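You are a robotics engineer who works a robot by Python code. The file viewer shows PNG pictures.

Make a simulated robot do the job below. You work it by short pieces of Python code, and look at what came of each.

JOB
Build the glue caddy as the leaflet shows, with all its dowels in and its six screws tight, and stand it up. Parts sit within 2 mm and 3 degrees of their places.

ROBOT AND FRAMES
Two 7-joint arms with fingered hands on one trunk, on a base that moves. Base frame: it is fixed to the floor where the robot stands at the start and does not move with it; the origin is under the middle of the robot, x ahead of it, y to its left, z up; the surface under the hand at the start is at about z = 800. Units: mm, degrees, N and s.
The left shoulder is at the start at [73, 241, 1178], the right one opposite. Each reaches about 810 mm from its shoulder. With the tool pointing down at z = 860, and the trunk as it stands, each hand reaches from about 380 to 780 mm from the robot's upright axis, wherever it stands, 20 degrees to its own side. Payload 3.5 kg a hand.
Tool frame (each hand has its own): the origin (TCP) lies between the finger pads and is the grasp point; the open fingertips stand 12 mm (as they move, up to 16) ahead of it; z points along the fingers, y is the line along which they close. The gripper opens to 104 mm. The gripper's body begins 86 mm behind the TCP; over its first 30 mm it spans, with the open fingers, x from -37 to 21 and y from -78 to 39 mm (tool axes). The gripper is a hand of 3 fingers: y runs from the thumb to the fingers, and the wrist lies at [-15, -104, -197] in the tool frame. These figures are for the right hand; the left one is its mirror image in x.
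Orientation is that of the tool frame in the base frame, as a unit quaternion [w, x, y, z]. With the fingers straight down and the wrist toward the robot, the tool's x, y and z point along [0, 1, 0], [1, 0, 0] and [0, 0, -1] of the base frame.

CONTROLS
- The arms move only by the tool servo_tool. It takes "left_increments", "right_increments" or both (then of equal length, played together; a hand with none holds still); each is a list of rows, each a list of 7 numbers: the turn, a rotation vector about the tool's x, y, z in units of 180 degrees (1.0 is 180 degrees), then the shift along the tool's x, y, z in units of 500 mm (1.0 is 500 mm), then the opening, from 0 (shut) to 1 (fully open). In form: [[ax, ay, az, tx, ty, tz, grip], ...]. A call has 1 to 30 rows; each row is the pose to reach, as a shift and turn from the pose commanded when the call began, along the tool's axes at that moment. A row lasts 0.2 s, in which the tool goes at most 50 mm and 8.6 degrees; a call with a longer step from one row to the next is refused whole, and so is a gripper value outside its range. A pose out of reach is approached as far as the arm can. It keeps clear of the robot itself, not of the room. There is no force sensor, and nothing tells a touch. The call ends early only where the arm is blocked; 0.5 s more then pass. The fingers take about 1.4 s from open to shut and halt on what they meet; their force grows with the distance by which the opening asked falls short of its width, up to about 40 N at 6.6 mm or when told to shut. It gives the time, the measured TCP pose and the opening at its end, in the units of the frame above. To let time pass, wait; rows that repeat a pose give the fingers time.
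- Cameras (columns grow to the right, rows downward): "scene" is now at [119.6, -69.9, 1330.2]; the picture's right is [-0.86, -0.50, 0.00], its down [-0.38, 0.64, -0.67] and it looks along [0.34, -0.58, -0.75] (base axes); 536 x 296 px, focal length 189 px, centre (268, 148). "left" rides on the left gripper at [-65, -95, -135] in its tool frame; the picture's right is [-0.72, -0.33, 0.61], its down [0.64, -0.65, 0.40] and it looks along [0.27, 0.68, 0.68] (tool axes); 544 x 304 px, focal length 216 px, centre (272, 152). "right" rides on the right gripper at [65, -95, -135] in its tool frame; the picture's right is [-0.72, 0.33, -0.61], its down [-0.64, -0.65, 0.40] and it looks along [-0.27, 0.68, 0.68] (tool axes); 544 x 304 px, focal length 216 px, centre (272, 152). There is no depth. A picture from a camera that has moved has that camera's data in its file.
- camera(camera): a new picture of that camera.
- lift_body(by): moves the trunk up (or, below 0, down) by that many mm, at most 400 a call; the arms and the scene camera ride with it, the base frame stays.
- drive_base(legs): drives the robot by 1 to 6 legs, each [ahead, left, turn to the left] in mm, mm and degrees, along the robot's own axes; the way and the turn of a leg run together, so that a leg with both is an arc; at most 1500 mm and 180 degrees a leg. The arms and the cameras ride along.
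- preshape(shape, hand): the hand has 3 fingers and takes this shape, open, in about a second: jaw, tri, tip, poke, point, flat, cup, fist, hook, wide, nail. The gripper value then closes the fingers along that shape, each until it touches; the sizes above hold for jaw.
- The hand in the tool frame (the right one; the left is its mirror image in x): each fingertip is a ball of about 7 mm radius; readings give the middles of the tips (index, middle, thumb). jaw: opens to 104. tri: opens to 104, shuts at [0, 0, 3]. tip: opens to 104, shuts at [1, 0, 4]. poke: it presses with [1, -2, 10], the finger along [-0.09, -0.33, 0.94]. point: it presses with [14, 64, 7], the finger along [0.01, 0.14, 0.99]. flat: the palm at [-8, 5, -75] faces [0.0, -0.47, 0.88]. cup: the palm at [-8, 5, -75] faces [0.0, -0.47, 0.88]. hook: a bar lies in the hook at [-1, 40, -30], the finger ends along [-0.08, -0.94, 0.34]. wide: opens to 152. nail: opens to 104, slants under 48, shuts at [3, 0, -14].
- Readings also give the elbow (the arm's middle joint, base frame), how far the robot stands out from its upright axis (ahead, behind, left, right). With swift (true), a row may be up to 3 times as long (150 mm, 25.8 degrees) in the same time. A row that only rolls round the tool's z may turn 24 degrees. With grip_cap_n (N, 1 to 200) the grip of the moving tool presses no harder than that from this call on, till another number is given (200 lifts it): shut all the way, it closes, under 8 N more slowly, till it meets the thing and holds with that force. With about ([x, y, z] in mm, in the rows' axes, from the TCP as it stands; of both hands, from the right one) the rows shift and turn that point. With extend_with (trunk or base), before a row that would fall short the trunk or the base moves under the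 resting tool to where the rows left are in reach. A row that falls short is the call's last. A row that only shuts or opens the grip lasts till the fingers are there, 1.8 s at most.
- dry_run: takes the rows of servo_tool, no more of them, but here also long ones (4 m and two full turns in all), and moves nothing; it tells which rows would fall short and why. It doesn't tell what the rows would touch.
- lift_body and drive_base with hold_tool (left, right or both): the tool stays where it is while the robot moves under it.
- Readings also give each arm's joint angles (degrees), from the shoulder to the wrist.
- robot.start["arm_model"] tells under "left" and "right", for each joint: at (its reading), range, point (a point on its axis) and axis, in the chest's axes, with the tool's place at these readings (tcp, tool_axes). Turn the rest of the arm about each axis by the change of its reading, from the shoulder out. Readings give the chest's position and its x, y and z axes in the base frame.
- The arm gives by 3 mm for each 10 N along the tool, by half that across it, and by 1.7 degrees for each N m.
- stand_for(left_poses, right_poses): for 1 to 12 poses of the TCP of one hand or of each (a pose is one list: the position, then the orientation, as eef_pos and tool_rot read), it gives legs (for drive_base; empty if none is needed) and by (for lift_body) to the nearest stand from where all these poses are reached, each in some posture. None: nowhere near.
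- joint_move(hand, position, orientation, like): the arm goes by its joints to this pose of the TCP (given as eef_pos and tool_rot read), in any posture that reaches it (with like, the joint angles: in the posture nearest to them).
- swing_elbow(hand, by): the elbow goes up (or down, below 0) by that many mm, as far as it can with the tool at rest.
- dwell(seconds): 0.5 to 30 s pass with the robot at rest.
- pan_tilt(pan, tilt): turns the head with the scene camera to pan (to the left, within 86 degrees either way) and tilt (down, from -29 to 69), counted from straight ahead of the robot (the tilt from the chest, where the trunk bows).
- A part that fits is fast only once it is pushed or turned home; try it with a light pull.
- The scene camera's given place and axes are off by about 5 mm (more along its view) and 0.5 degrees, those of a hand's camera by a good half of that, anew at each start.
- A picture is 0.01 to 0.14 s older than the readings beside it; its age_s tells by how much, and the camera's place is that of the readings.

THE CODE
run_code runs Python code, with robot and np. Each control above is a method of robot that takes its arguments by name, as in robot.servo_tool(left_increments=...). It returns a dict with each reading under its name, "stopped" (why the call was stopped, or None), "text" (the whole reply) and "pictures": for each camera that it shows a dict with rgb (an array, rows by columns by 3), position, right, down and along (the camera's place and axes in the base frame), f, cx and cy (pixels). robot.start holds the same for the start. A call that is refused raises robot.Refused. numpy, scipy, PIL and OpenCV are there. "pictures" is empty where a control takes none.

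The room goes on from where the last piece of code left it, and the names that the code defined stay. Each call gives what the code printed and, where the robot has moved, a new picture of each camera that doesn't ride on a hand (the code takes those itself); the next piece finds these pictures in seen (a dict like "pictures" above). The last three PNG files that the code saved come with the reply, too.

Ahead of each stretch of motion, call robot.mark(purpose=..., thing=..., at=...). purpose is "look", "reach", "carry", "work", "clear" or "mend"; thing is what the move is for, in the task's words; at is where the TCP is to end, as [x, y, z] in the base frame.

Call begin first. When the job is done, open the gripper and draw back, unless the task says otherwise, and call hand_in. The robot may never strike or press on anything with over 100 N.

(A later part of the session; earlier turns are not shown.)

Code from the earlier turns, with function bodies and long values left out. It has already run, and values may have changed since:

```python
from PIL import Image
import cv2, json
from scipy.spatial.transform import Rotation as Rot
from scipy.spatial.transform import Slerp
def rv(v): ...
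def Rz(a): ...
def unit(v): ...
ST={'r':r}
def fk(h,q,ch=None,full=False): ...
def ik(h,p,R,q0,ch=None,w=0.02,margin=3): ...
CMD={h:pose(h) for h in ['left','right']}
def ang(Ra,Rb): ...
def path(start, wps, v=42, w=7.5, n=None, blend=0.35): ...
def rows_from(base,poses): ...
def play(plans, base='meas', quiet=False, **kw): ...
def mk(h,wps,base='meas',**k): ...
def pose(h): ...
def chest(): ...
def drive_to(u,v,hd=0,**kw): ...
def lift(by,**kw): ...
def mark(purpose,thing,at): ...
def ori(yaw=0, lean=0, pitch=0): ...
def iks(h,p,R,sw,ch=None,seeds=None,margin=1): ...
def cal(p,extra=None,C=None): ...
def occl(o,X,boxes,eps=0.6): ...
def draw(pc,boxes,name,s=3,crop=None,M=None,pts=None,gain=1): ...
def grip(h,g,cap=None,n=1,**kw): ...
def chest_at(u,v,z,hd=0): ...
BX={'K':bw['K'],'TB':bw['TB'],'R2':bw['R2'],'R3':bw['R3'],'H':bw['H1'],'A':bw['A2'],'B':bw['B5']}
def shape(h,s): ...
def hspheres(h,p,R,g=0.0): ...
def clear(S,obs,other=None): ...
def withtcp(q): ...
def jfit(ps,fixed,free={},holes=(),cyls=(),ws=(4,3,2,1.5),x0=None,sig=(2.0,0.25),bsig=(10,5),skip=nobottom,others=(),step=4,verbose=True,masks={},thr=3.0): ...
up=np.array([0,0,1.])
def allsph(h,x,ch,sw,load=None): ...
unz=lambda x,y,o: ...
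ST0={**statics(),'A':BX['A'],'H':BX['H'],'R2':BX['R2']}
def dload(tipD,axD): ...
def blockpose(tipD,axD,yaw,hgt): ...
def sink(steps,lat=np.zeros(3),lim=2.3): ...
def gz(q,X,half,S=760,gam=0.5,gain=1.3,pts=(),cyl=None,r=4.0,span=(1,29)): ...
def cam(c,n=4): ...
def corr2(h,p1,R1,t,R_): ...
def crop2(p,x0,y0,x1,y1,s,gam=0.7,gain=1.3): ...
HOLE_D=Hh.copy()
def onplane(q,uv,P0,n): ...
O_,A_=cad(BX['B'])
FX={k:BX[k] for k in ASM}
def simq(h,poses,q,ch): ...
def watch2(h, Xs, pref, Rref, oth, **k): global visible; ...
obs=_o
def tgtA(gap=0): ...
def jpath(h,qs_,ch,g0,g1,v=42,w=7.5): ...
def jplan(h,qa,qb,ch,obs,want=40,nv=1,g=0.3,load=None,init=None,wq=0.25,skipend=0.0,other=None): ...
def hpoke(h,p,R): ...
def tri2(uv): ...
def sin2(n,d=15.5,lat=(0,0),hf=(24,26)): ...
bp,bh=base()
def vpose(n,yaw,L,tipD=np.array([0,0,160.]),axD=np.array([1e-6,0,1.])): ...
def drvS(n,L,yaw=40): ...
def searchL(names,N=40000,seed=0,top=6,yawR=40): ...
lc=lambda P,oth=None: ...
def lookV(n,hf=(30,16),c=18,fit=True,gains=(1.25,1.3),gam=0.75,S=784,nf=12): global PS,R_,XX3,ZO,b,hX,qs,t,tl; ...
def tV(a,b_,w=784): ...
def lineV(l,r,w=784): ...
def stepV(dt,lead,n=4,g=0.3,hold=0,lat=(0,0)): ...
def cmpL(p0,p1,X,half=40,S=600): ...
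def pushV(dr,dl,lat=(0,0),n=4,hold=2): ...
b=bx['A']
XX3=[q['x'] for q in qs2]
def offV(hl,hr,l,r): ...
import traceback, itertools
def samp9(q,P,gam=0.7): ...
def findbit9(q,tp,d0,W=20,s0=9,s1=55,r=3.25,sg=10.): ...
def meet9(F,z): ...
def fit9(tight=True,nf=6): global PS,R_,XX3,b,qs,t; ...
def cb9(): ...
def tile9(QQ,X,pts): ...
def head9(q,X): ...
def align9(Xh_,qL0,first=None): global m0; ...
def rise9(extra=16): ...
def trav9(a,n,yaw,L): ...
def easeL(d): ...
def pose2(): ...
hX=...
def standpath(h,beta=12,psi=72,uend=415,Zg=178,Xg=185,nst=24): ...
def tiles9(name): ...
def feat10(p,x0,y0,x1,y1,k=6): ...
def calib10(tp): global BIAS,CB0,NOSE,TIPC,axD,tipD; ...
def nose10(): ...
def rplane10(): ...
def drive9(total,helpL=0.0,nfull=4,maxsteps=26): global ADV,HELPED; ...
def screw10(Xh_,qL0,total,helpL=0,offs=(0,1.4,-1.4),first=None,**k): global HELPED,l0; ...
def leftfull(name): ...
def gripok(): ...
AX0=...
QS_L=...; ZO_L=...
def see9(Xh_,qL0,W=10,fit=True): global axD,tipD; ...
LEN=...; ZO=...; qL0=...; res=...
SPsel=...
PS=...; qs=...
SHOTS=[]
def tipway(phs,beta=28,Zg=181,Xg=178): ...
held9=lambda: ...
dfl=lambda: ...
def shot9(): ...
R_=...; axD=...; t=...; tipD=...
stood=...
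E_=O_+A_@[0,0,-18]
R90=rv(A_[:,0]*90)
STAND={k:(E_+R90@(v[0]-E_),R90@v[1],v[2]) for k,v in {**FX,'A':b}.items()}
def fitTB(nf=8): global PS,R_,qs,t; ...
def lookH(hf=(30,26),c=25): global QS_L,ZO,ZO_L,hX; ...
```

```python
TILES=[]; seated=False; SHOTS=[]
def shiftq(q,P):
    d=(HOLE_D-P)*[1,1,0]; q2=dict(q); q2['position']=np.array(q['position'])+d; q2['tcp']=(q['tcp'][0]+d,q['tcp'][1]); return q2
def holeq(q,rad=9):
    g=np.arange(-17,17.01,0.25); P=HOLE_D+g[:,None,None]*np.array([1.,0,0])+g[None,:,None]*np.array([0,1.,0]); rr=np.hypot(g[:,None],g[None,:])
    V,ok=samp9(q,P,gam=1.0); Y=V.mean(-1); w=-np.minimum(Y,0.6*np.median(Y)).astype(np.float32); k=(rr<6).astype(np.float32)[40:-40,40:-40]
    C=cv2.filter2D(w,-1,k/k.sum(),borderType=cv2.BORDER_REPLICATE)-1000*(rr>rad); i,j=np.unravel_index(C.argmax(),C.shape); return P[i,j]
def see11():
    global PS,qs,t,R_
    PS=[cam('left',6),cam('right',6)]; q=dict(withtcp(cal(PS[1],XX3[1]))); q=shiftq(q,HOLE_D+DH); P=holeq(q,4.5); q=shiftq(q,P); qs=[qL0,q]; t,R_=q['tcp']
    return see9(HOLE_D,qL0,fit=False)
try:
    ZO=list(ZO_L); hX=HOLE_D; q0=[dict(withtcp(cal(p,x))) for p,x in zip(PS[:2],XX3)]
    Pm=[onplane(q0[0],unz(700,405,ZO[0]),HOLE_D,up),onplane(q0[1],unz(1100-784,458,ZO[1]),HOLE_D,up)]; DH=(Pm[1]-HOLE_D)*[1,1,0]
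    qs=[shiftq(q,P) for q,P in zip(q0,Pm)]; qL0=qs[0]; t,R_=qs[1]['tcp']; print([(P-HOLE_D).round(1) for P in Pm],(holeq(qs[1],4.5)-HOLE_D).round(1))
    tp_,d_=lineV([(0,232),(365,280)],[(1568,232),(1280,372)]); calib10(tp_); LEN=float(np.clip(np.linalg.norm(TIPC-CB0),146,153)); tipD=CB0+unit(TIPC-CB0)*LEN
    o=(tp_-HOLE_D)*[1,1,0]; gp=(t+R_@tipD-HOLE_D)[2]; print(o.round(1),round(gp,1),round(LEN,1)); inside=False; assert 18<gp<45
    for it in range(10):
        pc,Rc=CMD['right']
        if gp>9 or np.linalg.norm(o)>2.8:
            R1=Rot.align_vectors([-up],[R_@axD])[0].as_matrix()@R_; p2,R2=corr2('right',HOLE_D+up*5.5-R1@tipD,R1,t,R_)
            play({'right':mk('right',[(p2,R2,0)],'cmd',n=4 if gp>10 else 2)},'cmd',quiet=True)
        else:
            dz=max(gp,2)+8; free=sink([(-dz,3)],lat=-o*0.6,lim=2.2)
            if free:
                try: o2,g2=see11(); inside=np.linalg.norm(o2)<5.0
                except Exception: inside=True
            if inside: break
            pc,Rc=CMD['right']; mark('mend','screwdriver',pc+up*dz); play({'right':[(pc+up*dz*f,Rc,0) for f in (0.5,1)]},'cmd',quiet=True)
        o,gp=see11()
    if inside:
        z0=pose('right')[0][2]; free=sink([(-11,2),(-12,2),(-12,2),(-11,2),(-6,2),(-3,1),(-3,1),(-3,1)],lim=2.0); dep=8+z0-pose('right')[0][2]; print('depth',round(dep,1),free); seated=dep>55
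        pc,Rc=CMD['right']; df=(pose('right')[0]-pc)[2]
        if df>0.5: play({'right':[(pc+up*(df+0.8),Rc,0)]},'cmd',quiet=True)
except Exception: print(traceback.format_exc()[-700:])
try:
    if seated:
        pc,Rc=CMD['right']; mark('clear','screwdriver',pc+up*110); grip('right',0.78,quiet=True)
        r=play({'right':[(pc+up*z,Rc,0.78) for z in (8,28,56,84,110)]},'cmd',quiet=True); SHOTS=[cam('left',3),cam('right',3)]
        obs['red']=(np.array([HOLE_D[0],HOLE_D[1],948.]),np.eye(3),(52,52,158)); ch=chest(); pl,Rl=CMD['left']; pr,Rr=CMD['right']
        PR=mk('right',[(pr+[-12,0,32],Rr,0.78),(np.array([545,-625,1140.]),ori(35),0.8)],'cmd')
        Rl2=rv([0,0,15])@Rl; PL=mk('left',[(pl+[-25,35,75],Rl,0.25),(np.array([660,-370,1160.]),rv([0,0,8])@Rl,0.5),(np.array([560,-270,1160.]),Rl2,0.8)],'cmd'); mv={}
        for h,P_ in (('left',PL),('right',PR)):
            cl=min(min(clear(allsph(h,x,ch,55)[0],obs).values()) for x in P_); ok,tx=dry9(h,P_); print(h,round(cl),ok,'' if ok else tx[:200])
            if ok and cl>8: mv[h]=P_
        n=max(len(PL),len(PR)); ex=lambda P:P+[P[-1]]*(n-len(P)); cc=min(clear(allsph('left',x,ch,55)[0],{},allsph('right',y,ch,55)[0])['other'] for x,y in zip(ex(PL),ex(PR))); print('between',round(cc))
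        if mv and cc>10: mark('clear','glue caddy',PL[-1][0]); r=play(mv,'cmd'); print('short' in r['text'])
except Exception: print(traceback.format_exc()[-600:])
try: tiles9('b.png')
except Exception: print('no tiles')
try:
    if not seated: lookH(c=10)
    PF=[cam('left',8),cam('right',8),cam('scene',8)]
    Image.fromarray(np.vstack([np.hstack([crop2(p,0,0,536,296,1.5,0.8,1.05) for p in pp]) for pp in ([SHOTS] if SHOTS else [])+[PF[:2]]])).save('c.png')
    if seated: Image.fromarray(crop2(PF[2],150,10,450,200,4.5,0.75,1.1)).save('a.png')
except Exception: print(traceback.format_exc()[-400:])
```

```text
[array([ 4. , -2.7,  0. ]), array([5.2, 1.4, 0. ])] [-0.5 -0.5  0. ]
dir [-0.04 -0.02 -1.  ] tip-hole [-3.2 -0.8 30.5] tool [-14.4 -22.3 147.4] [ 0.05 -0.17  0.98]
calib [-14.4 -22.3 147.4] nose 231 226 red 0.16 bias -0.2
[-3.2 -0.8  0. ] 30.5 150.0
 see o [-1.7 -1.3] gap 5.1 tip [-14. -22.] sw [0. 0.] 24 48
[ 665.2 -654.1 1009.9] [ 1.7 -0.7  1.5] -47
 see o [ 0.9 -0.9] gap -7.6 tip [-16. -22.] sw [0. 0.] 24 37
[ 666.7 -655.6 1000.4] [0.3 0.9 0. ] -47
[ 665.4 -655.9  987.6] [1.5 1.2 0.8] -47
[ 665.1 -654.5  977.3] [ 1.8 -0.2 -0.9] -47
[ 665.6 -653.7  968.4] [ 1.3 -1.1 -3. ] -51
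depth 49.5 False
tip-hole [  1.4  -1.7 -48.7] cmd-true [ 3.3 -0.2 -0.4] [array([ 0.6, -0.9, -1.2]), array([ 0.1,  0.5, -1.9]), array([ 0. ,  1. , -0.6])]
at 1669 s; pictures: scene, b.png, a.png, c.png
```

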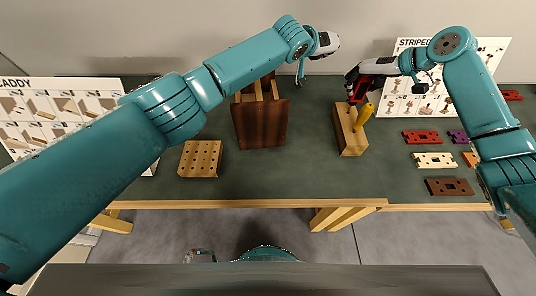

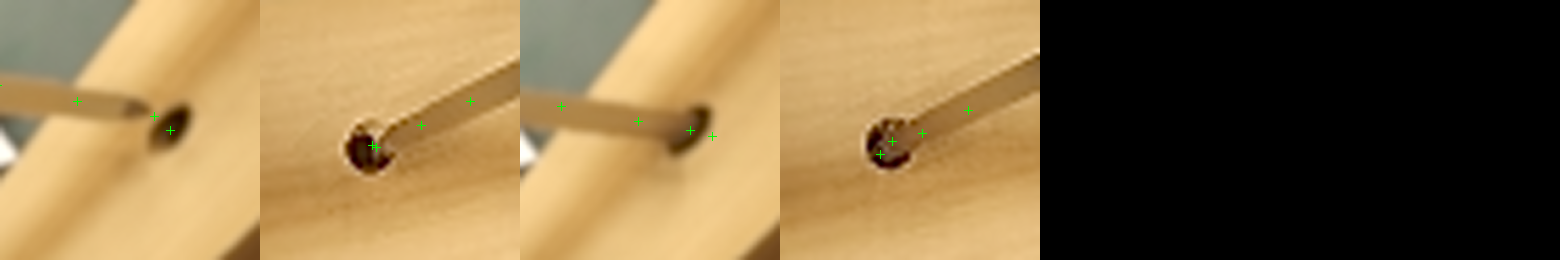

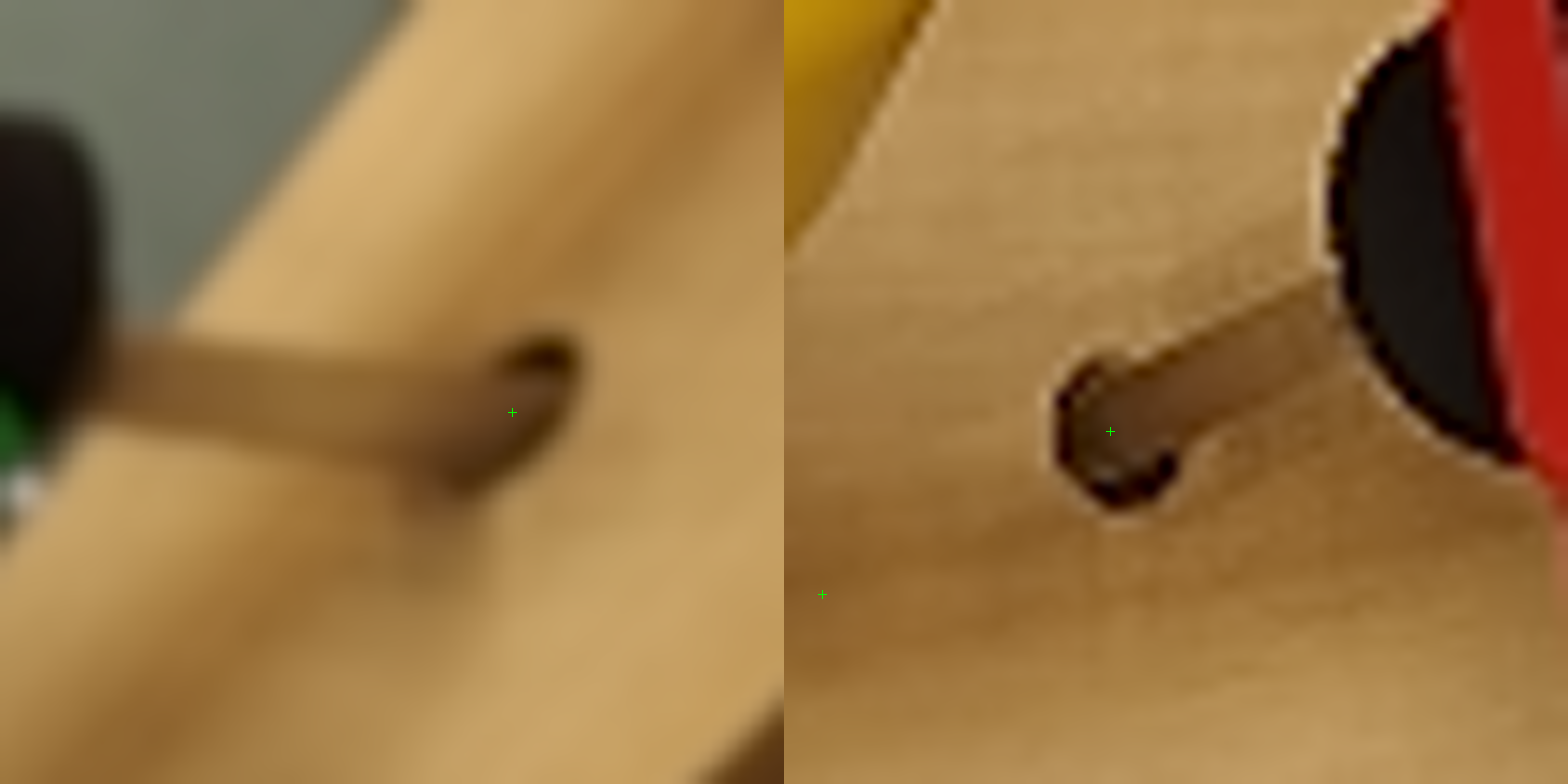

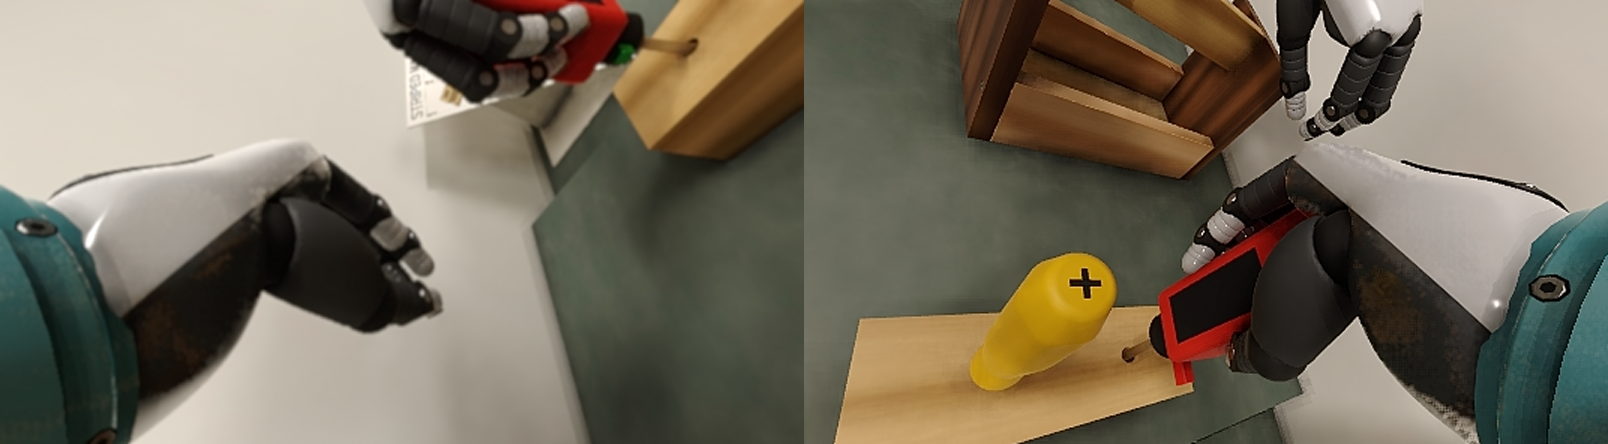

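```python
SHOTS=[]
try:
    mark('carry','screwdriver',CMD['right'][0]-up*14); grip('right',0.0,cap=7,quiet=True); z1=pose('right')[0][2]
    free=sink([(-5,2),(-4,2),(-3,1),(-3,1)],lim=2.6); print('depth',round(49.5+968.4-pose('right')[0][2],1),free,ST['r']['right_fingertips'])
    pc,Rc=CMD['right']; df=(pose('right')[0]-pc)[2]
    if df>0.5: play({'right':[(pc+up*(df+0.8),Rc,0)]},'cmd',quiet=True)
except Exception: print(traceback.format_exc()[-500:])
try:
    pc,Rc=CMD['right']; mark('clear','screwdriver',pc+up*110); grip('right',0.78,cap=40,quiet=True)
    r=play({'right':[(pc+up*z,Rc,0.78) for z in (8,28,56,84,112)]},'cmd',quiet=True); SHOTS=[cam('left',3),cam('right',3)]
    obs['red']=(np.array([HOLE_D[0],HOLE_D[1],948.]),np.eye(3),(52,52,158)); ch=chest(); pl,Rl=CMD['left']; pr,Rr=CMD['right']
    PR=mk('right',[(pr+[-12,0,32],Rr,0.78),(np.array([545,-625,1140.]),ori(35),0.8)],'cmd')
    Rl2=rv([0,0,15])@Rl; PL=mk('left',[(pl+[-25,35,75],Rl,0.25),(np.array([660,-370,1160.]),rv([0,0,8])@Rl,0.5),(np.array([560,-270,1160.]),Rl2,0.8)],'cmd'); mv={}
    for h,P_ in (('left',PL),('right',PR)):
        cl=min(min(clear(allsph(h,x,ch,55)[0],obs).values()) for x in P_); ok,tx=dry9(h,P_); print(h,round(cl),ok,'' if ok else tx[:200])
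        if ok and cl>8: mv[h]=P_
    n=max(len(PL),len(PR)); ex=lambda P:P+[P[-1]]*(n-len(P)); cc=min(clear(allsph('left',x,ch,55)[0],{},allsph('right',y,ch,55)[0])['other'] for x,y in zip(ex(PL),ex(PR))); print('between',round(cc))
    if mv and cc>10: mark('clear','glue caddy',PL[-1][0]); r=play(mv,'cmd'); print('short' in r['text'])
except Exception: print(traceback.format_exc()[-600:])
try:
    PF=[cam('left',10),cam('right',10),cam('scene',10)]
    Image.fromarray(np.vstack([np.hstack([crop2(p,0,0,536,296,1.5,0.8,1.05) for p in pp]) for pp in ([SHOTS] if SHOTS else [])+[PF[:2]]])).save('c.png')
    Image.fromarray(crop2(PF[2],150,10,450,200,4.5,0.75,1.1)).save('a.png')
    qf=[cal(p,x) for p,x in zip(PF,XX3)]
    Image.fromarray(np.hstack([gz(qf[2],HOLE_D+up*90,45,S=600,gam=0.75,gain=1.1,pts=[HOLE_D,np.array([HOLE_D[0],HOLE_D[1],1026.])])[0],gz(qf[1],HOLE_D+up*90,110,S=600,gam=0.75,gain=1.1,pts=[HOLE_D,np.array([HOLE_D[0],HOLE_D[1],1026.])])[0]])).save('b.png')
except Exception: print(traceback.format_exc()[-400:])
```

```text
tips [[8.2, 19.5, 4.4], [-9.5, 25.2, 5.0], [-24.0, -24.1, -1.3]]
[ 665.2 -653.5  965.4] [ 1.7 -1.2 -1.2] -8
[ 664.4 -654.8  962.1] [ 2.5  0.  -1.9] -8
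[ 666.4 -655.6  959.3] [ 0.5  0.9 -2.1] -8
[ 666.7 -654.6  958. ] [ 0.2 -0.1 -3.8] -8
depth 59.9 False [[7.1, 23.2, 3.9], [-11.4, 24.6, 4.0], [-9.7, -28.1, 2.5]]
tips [[6.3, 47.2, 4.4], [-11.1, 46.9, 4.0], [-1.5, -48.8, 2.3]]
left 54 True 
right 49 True 
between 30
left p [ 559.02 -270.19 1160.4 ] z [ 0.65  0.15 -0.74] y [ 0.5  -0.82  0.27] open 84.1 cmd-meas [ 0.98  0.19 -0.4 ] 0.26 q [84.9, 47.4, -66.3, 138.0, 39.0, -75.9, 21.8]
right p [ 543.5  -627.06 1139.8 ] z [ 0.  0. -1.] y [0.82 0.58 0.  ] open 81.0 cmd-meas [1.5  2.06 0.2 ] 0.3 q [61.3, 47.7, -22.1, 116.7, 73.9, -99.4, 12.2]
t 1678.2 stopped None
False
at 1678 s; pictures: scene, c.png, a.png, b.png
```

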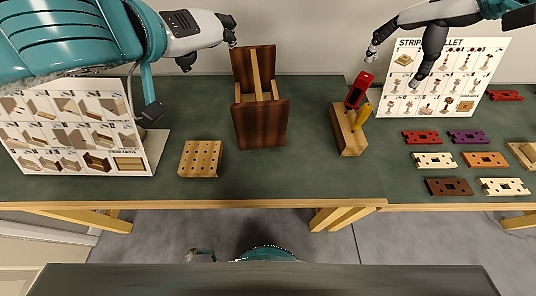

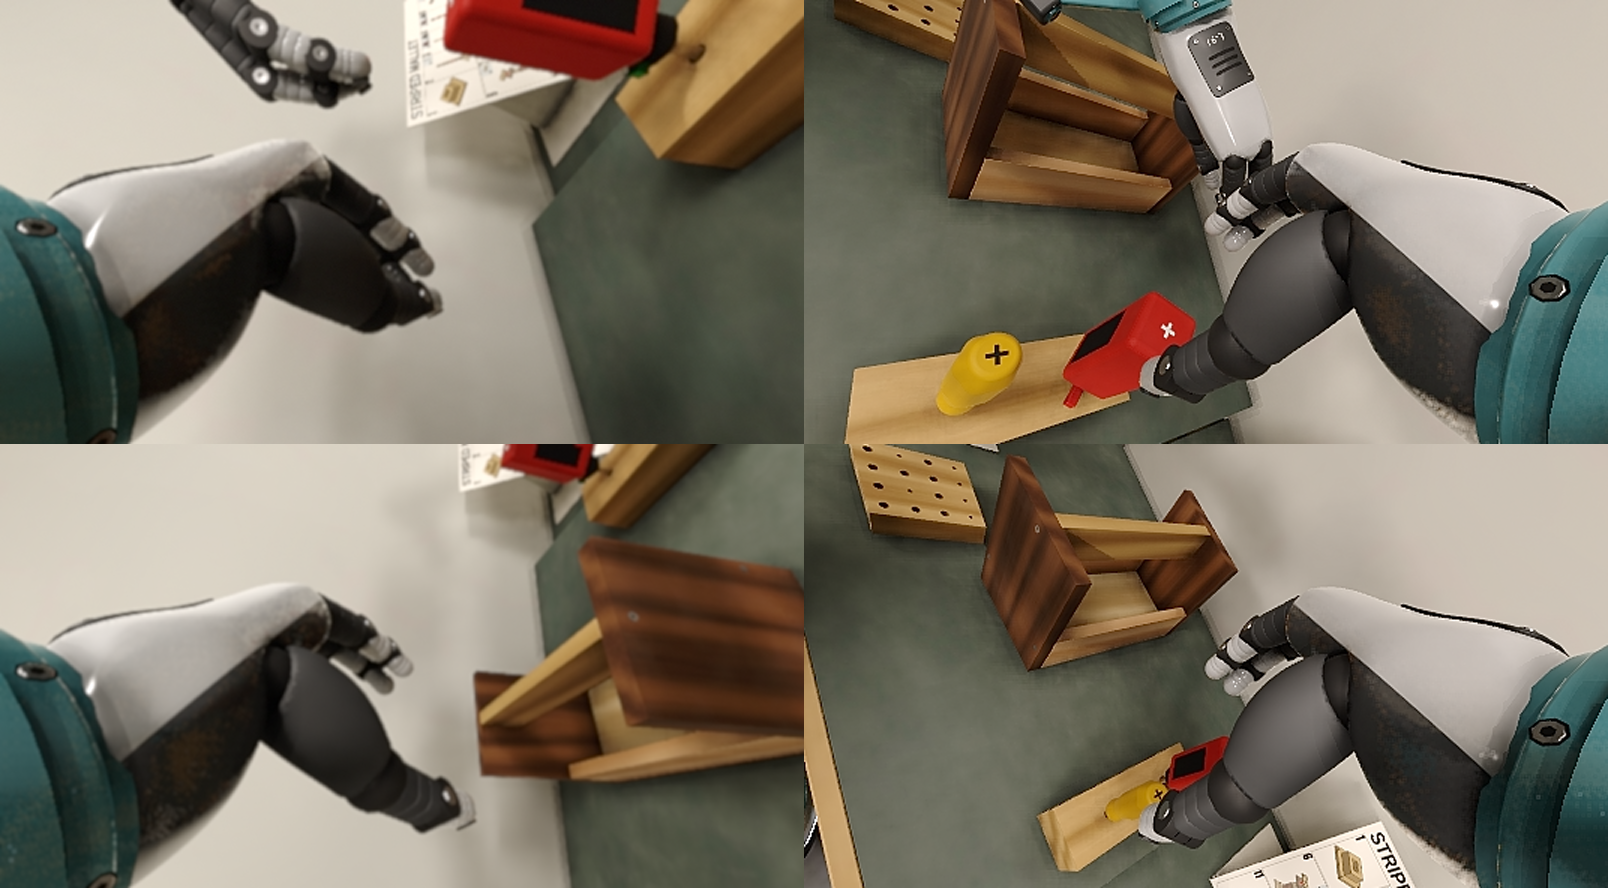

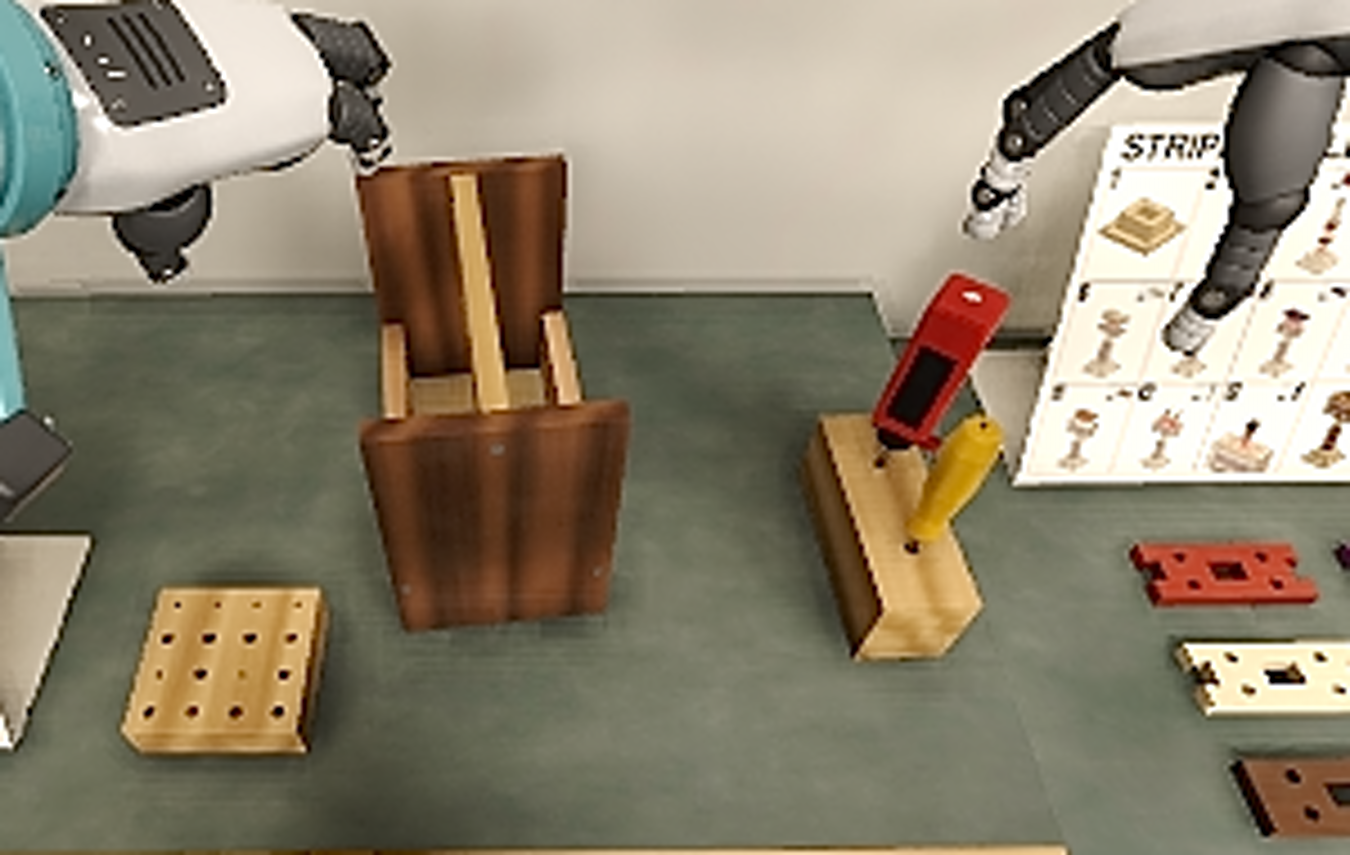

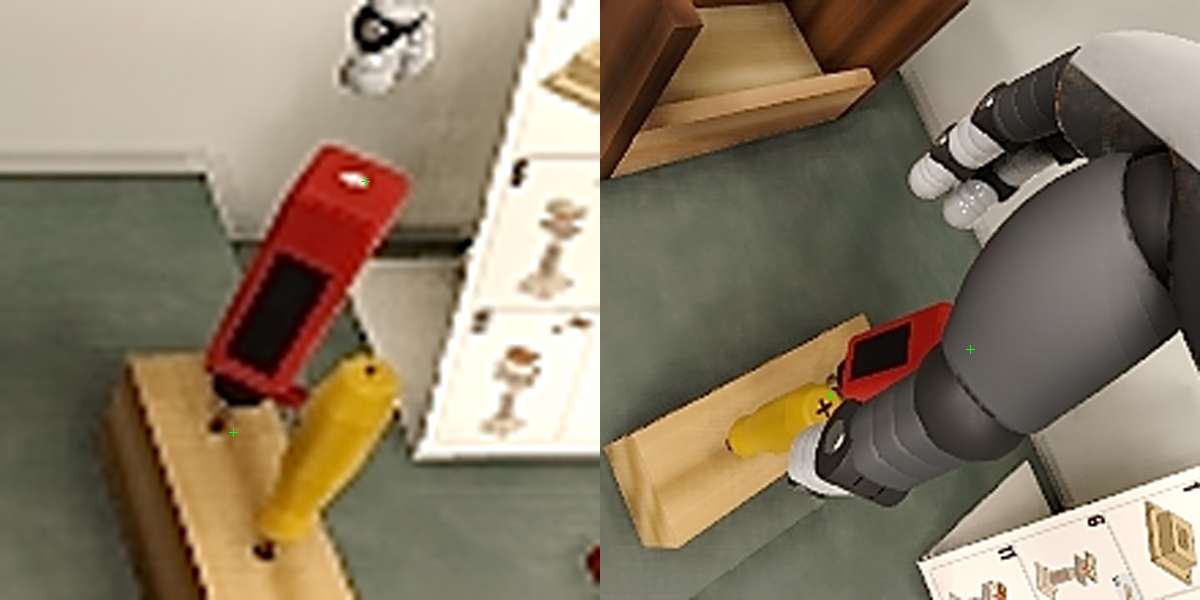

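```python
try:
    PF=[cam('left',14),cam('right',14),cam('scene',14)]
    g0={k:(v[0]+np.array([-3,2,0]),v[1],v[2]) for k,v in STAND.items()}
    qf,bx=jfit(PF,{},{**g0,'TB':BX['TB']},holes=[],ws=(5,4,3,2,1.5),x0=XX3,sig=(2,0.15),bsig={k:[5,5,5,2,2,2] for k in list(g0)+['TB']},verbose=False)
    for k in g0:
        rel=bx['B'][1].T@(bx[k][0]-bx['B'][0])-STAND['B'][1].T@(STAND[k][0]-STAND['B'][0]); dR=(bx['B'][1].T@bx[k][1])@(STAND['B'][1].T@STAND[k][1]).T
        print(k,'offset from B',rel.round(1),'turn',round(float(np.degrees(np.linalg.norm(Rot.from_matrix(dR).as_rotvec()))),1),'centre',bx[k][0].round(0))
    print('B to A centre along the length',round(float(abs(bx['B'][1][:,2]@(bx['A'][0]-bx['B'][0]))),1),'(268 when shut)')
    print('TB',bx['TB'][0].round(1),(bx['TB'][0]-BX['TB'][0]).round(1),'yaw change',np.degrees(Rot.from_matrix(bx['TB'][1]@BX['TB'][1].T).as_rotvec()).round(1))
    HOLE_N=bx['TB'][0]+bx['TB'][1]@BX['TB'][1].T@(HOLE_D-BX['TB'][0]); print(HOLE_N.round(1))
    Image.fromarray(np.vstack([draw(q,bx,None,2,gain=1.15)[:,:1072] for q in qf])).save('b.png')
except Exception: print(traceback.format_exc()[-600:]); qf=[cal(p,x) for p,x in zip(PF,XX3)]
try:
    Zn=gz(qf[2],np.array([HOLE_D[0],HOLE_D[1],975.]),26,S=780,gam=0.7,gain=1.15); ZN=Zn[1]
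    s0=robot.start['pictures']['scene']; Rt=Rz(-21.6); Xb=Rt@np.array([HOLE_D[0],HOLE_D[1],975.]); d=Xb-np.array(s0['position']); x,y=s0['cx']+s0['f']*(d@s0['right'])/(d@s0['along']),s0['cy']+s0['f']*(d@s0['down'])/(d@s0['along'])
    print('start px',round(x),round(y),'start cam T',(Rt.T@np.array(s0['position'])).round(),(Rt.T@np.array(s0['right'])).round(3),(Rt.T@np.array(s0['down'])).round(3),'now cam',np.array(qf[2]['position']).round(),np.round(qf[2]['right'],3),np.round(qf[2]['down'],3),ZN)
    x0_,y0_=int(np.clip(x-26,0,536-52)),int(np.clip(y-26,0,296-52)); print(x0_,y0_)
    im0=cv2.resize(np.clip(255*1.15*(np.asarray(s0['rgb'],float)[y0_:y0_+52,x0_:x0_+52]/255)**0.7,0,255).astype(np.uint8),(780,780),interpolation=cv2.INTER_CUBIC)
    Image.fromarray(np.hstack([im0,Zn[0]])).save('a.png'); Image.fromarray(np.asarray(s0['rgb']).astype(np.uint8)).resize((1072,592)).save('c.png')
    print({k:np.round(v[0]).tolist() for k,v in ST0.items() if k in('red','TB','yellow')})
except Exception: print(traceback.format_exc()[-600:])
```

```text
B offset from B [0. 0. 0.] turn 0.0 centre [ 581. -362.  904.]
F offset from B [-1.9 -0.6 -1.6] turn 0.3 centre [ 712. -345.  809.]
R3 offset from B [ 0.1 -0.2 -1.1] turn 0.3 centre [ 721. -418.  840.]
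R2 offset from B [-0.8 -1.6 -2.2] turn 1.0 centre [ 703. -276.  841.]
H offset from B [ 0.8 -1.6 -1.8] turn 1.4 centre [ 712. -348.  981.]
A offset from B [-0.8  0.1  0.1] turn 1.1 centre [ 846. -331.  903.]
B to A centre along the length 267.4 (268 when shut)
TB [ 634.2 -662.2  834.4] [ 1.8  5.8 -0.5] yaw change [-0.2 -0.1  2.7]
[ 676.5 -659.7  869.2]
start px 309 60 start cam T [ 137.  -21. 1330.] [-0.62 -0.79  0.  ] [-0.59  0.46 -0.67] now cam [ 213. -383. 1372.] [ 0. -1.  0.] [-0.85 -0.   -0.53] (334, 63, 15.0)
282 34
{'TB': [632.0, -668.0, 835.0], 'yellow': [586.0, -667.0, 936.0], 'red': [674.0, -664.0, 948.0]}
at 1678 s; pictures: b.png, a.png, c.png
```

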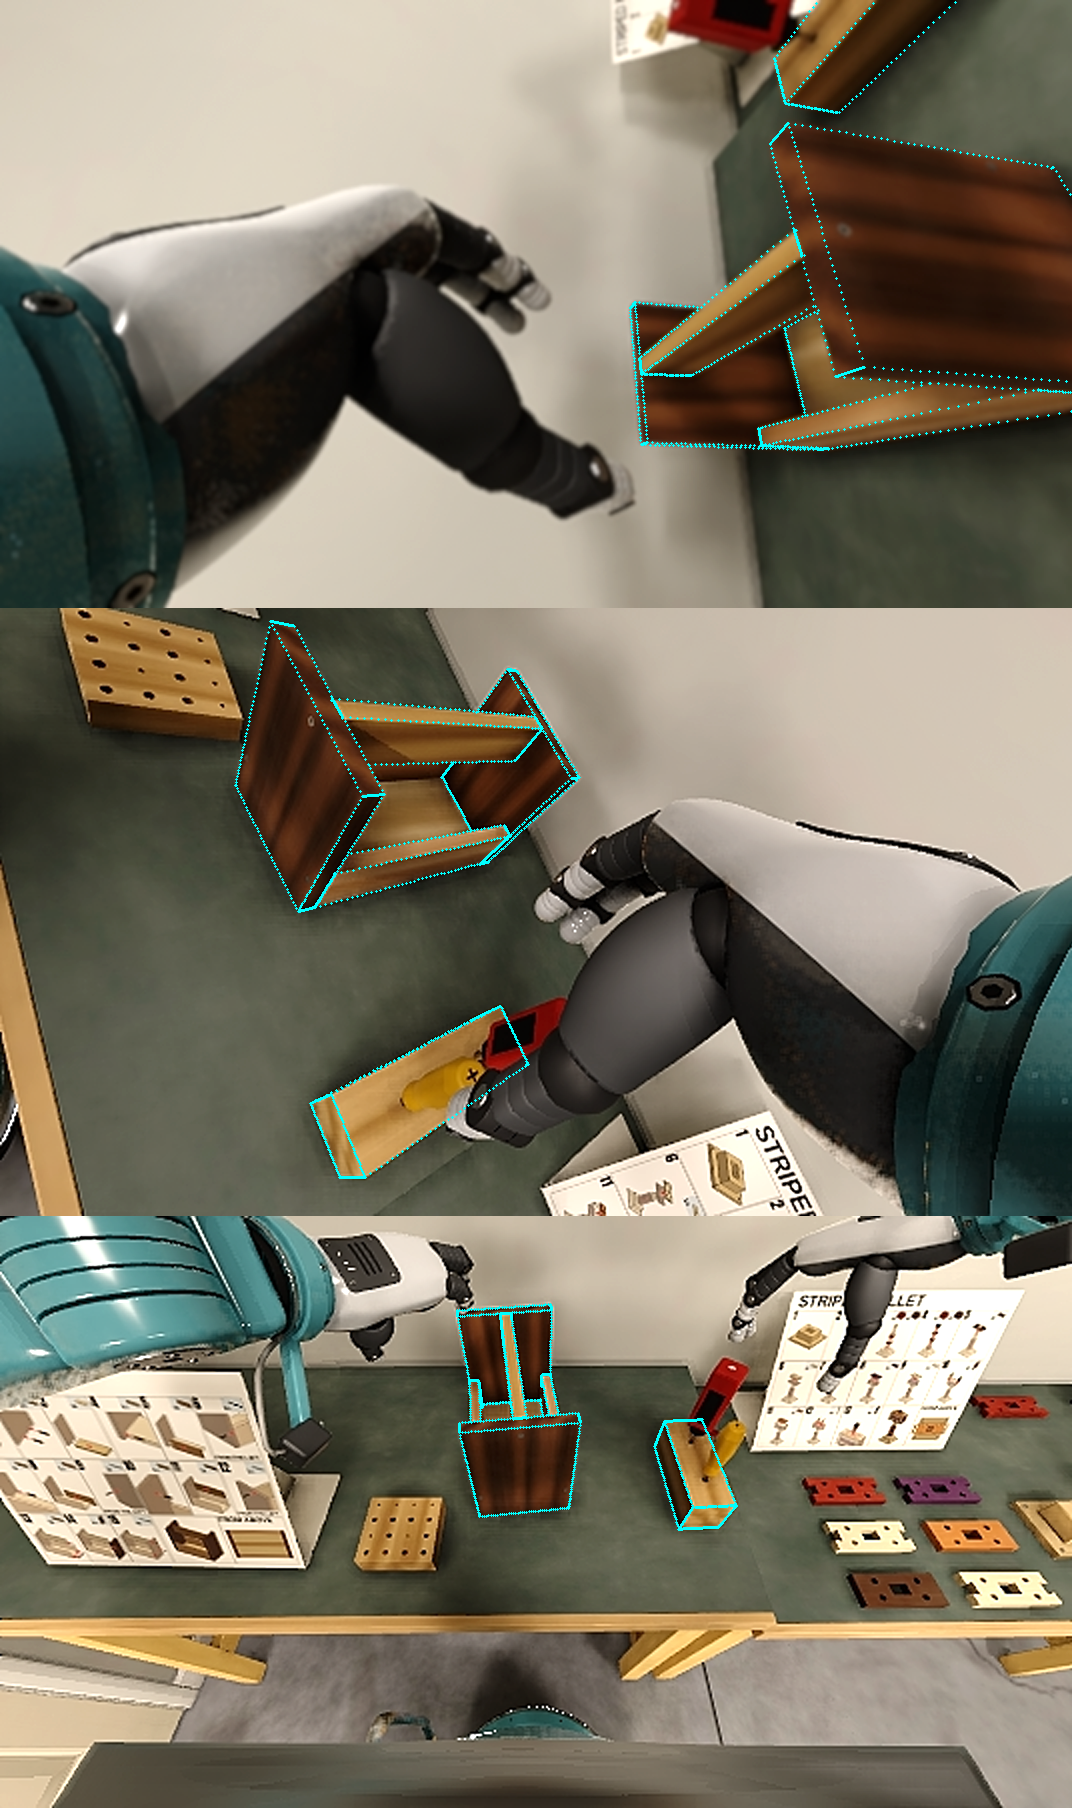

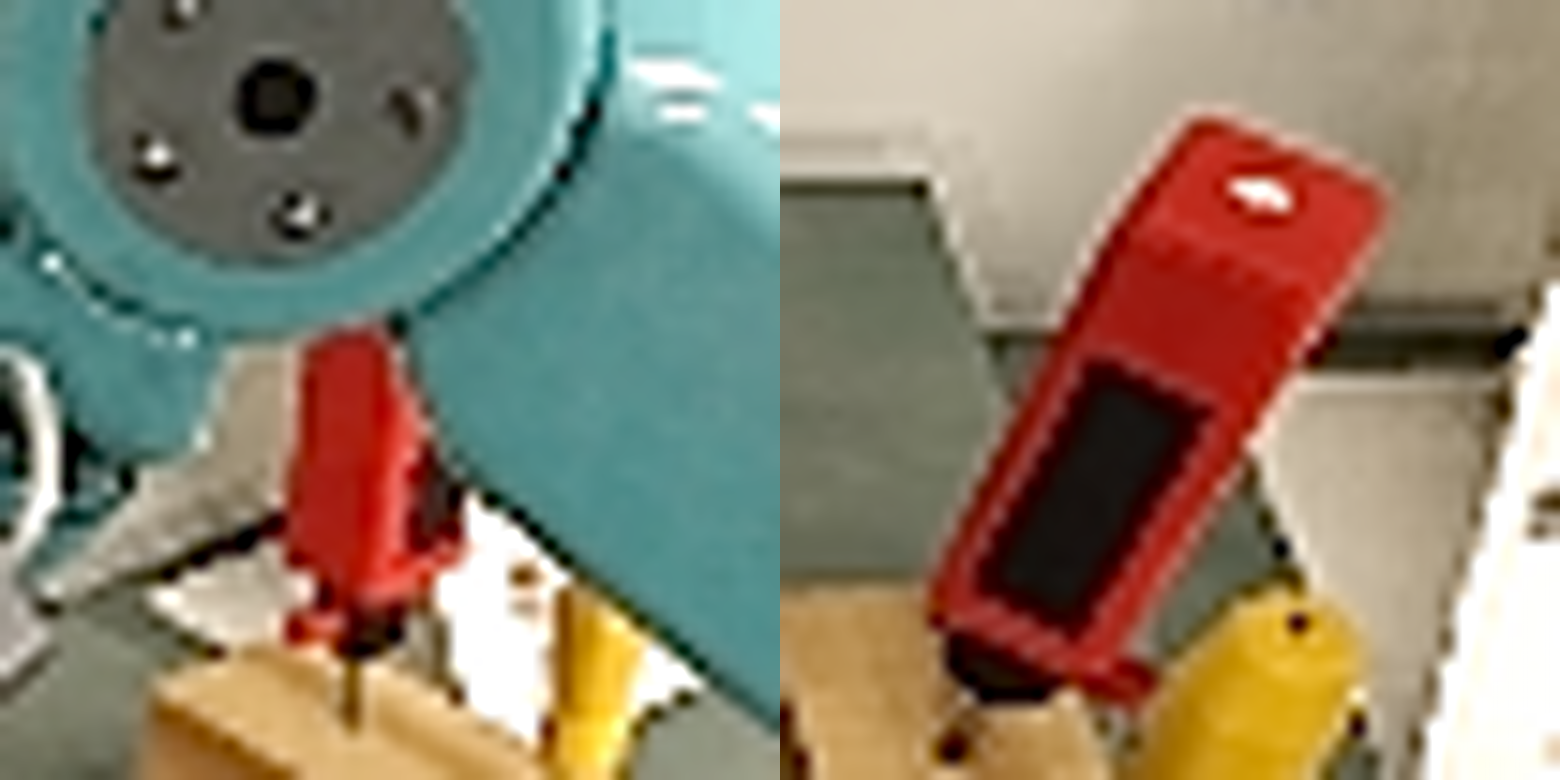

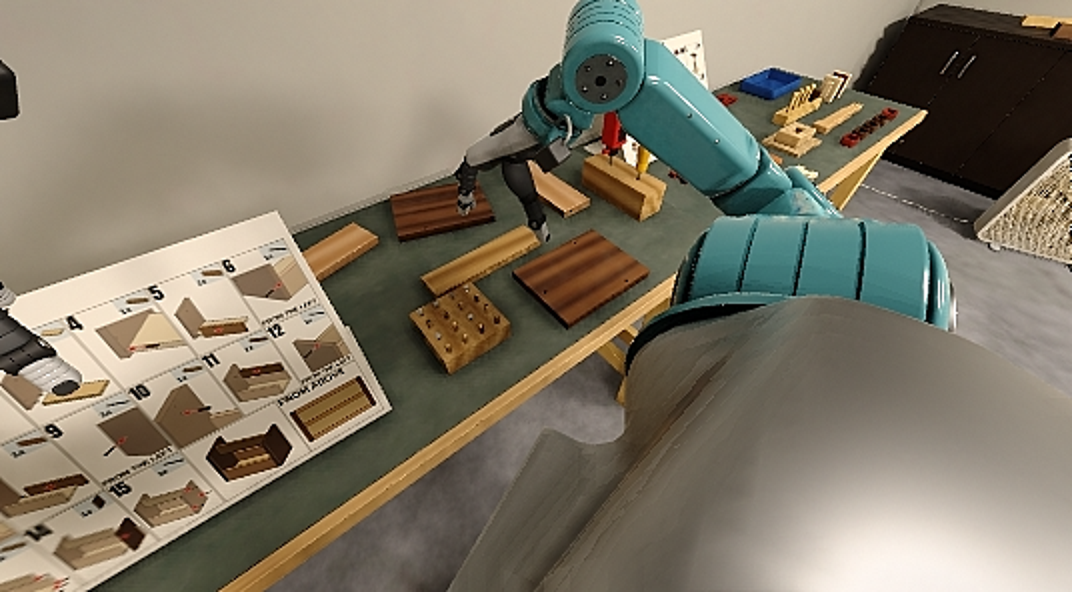

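Request:
hand_in()

```text
Handed in.
```

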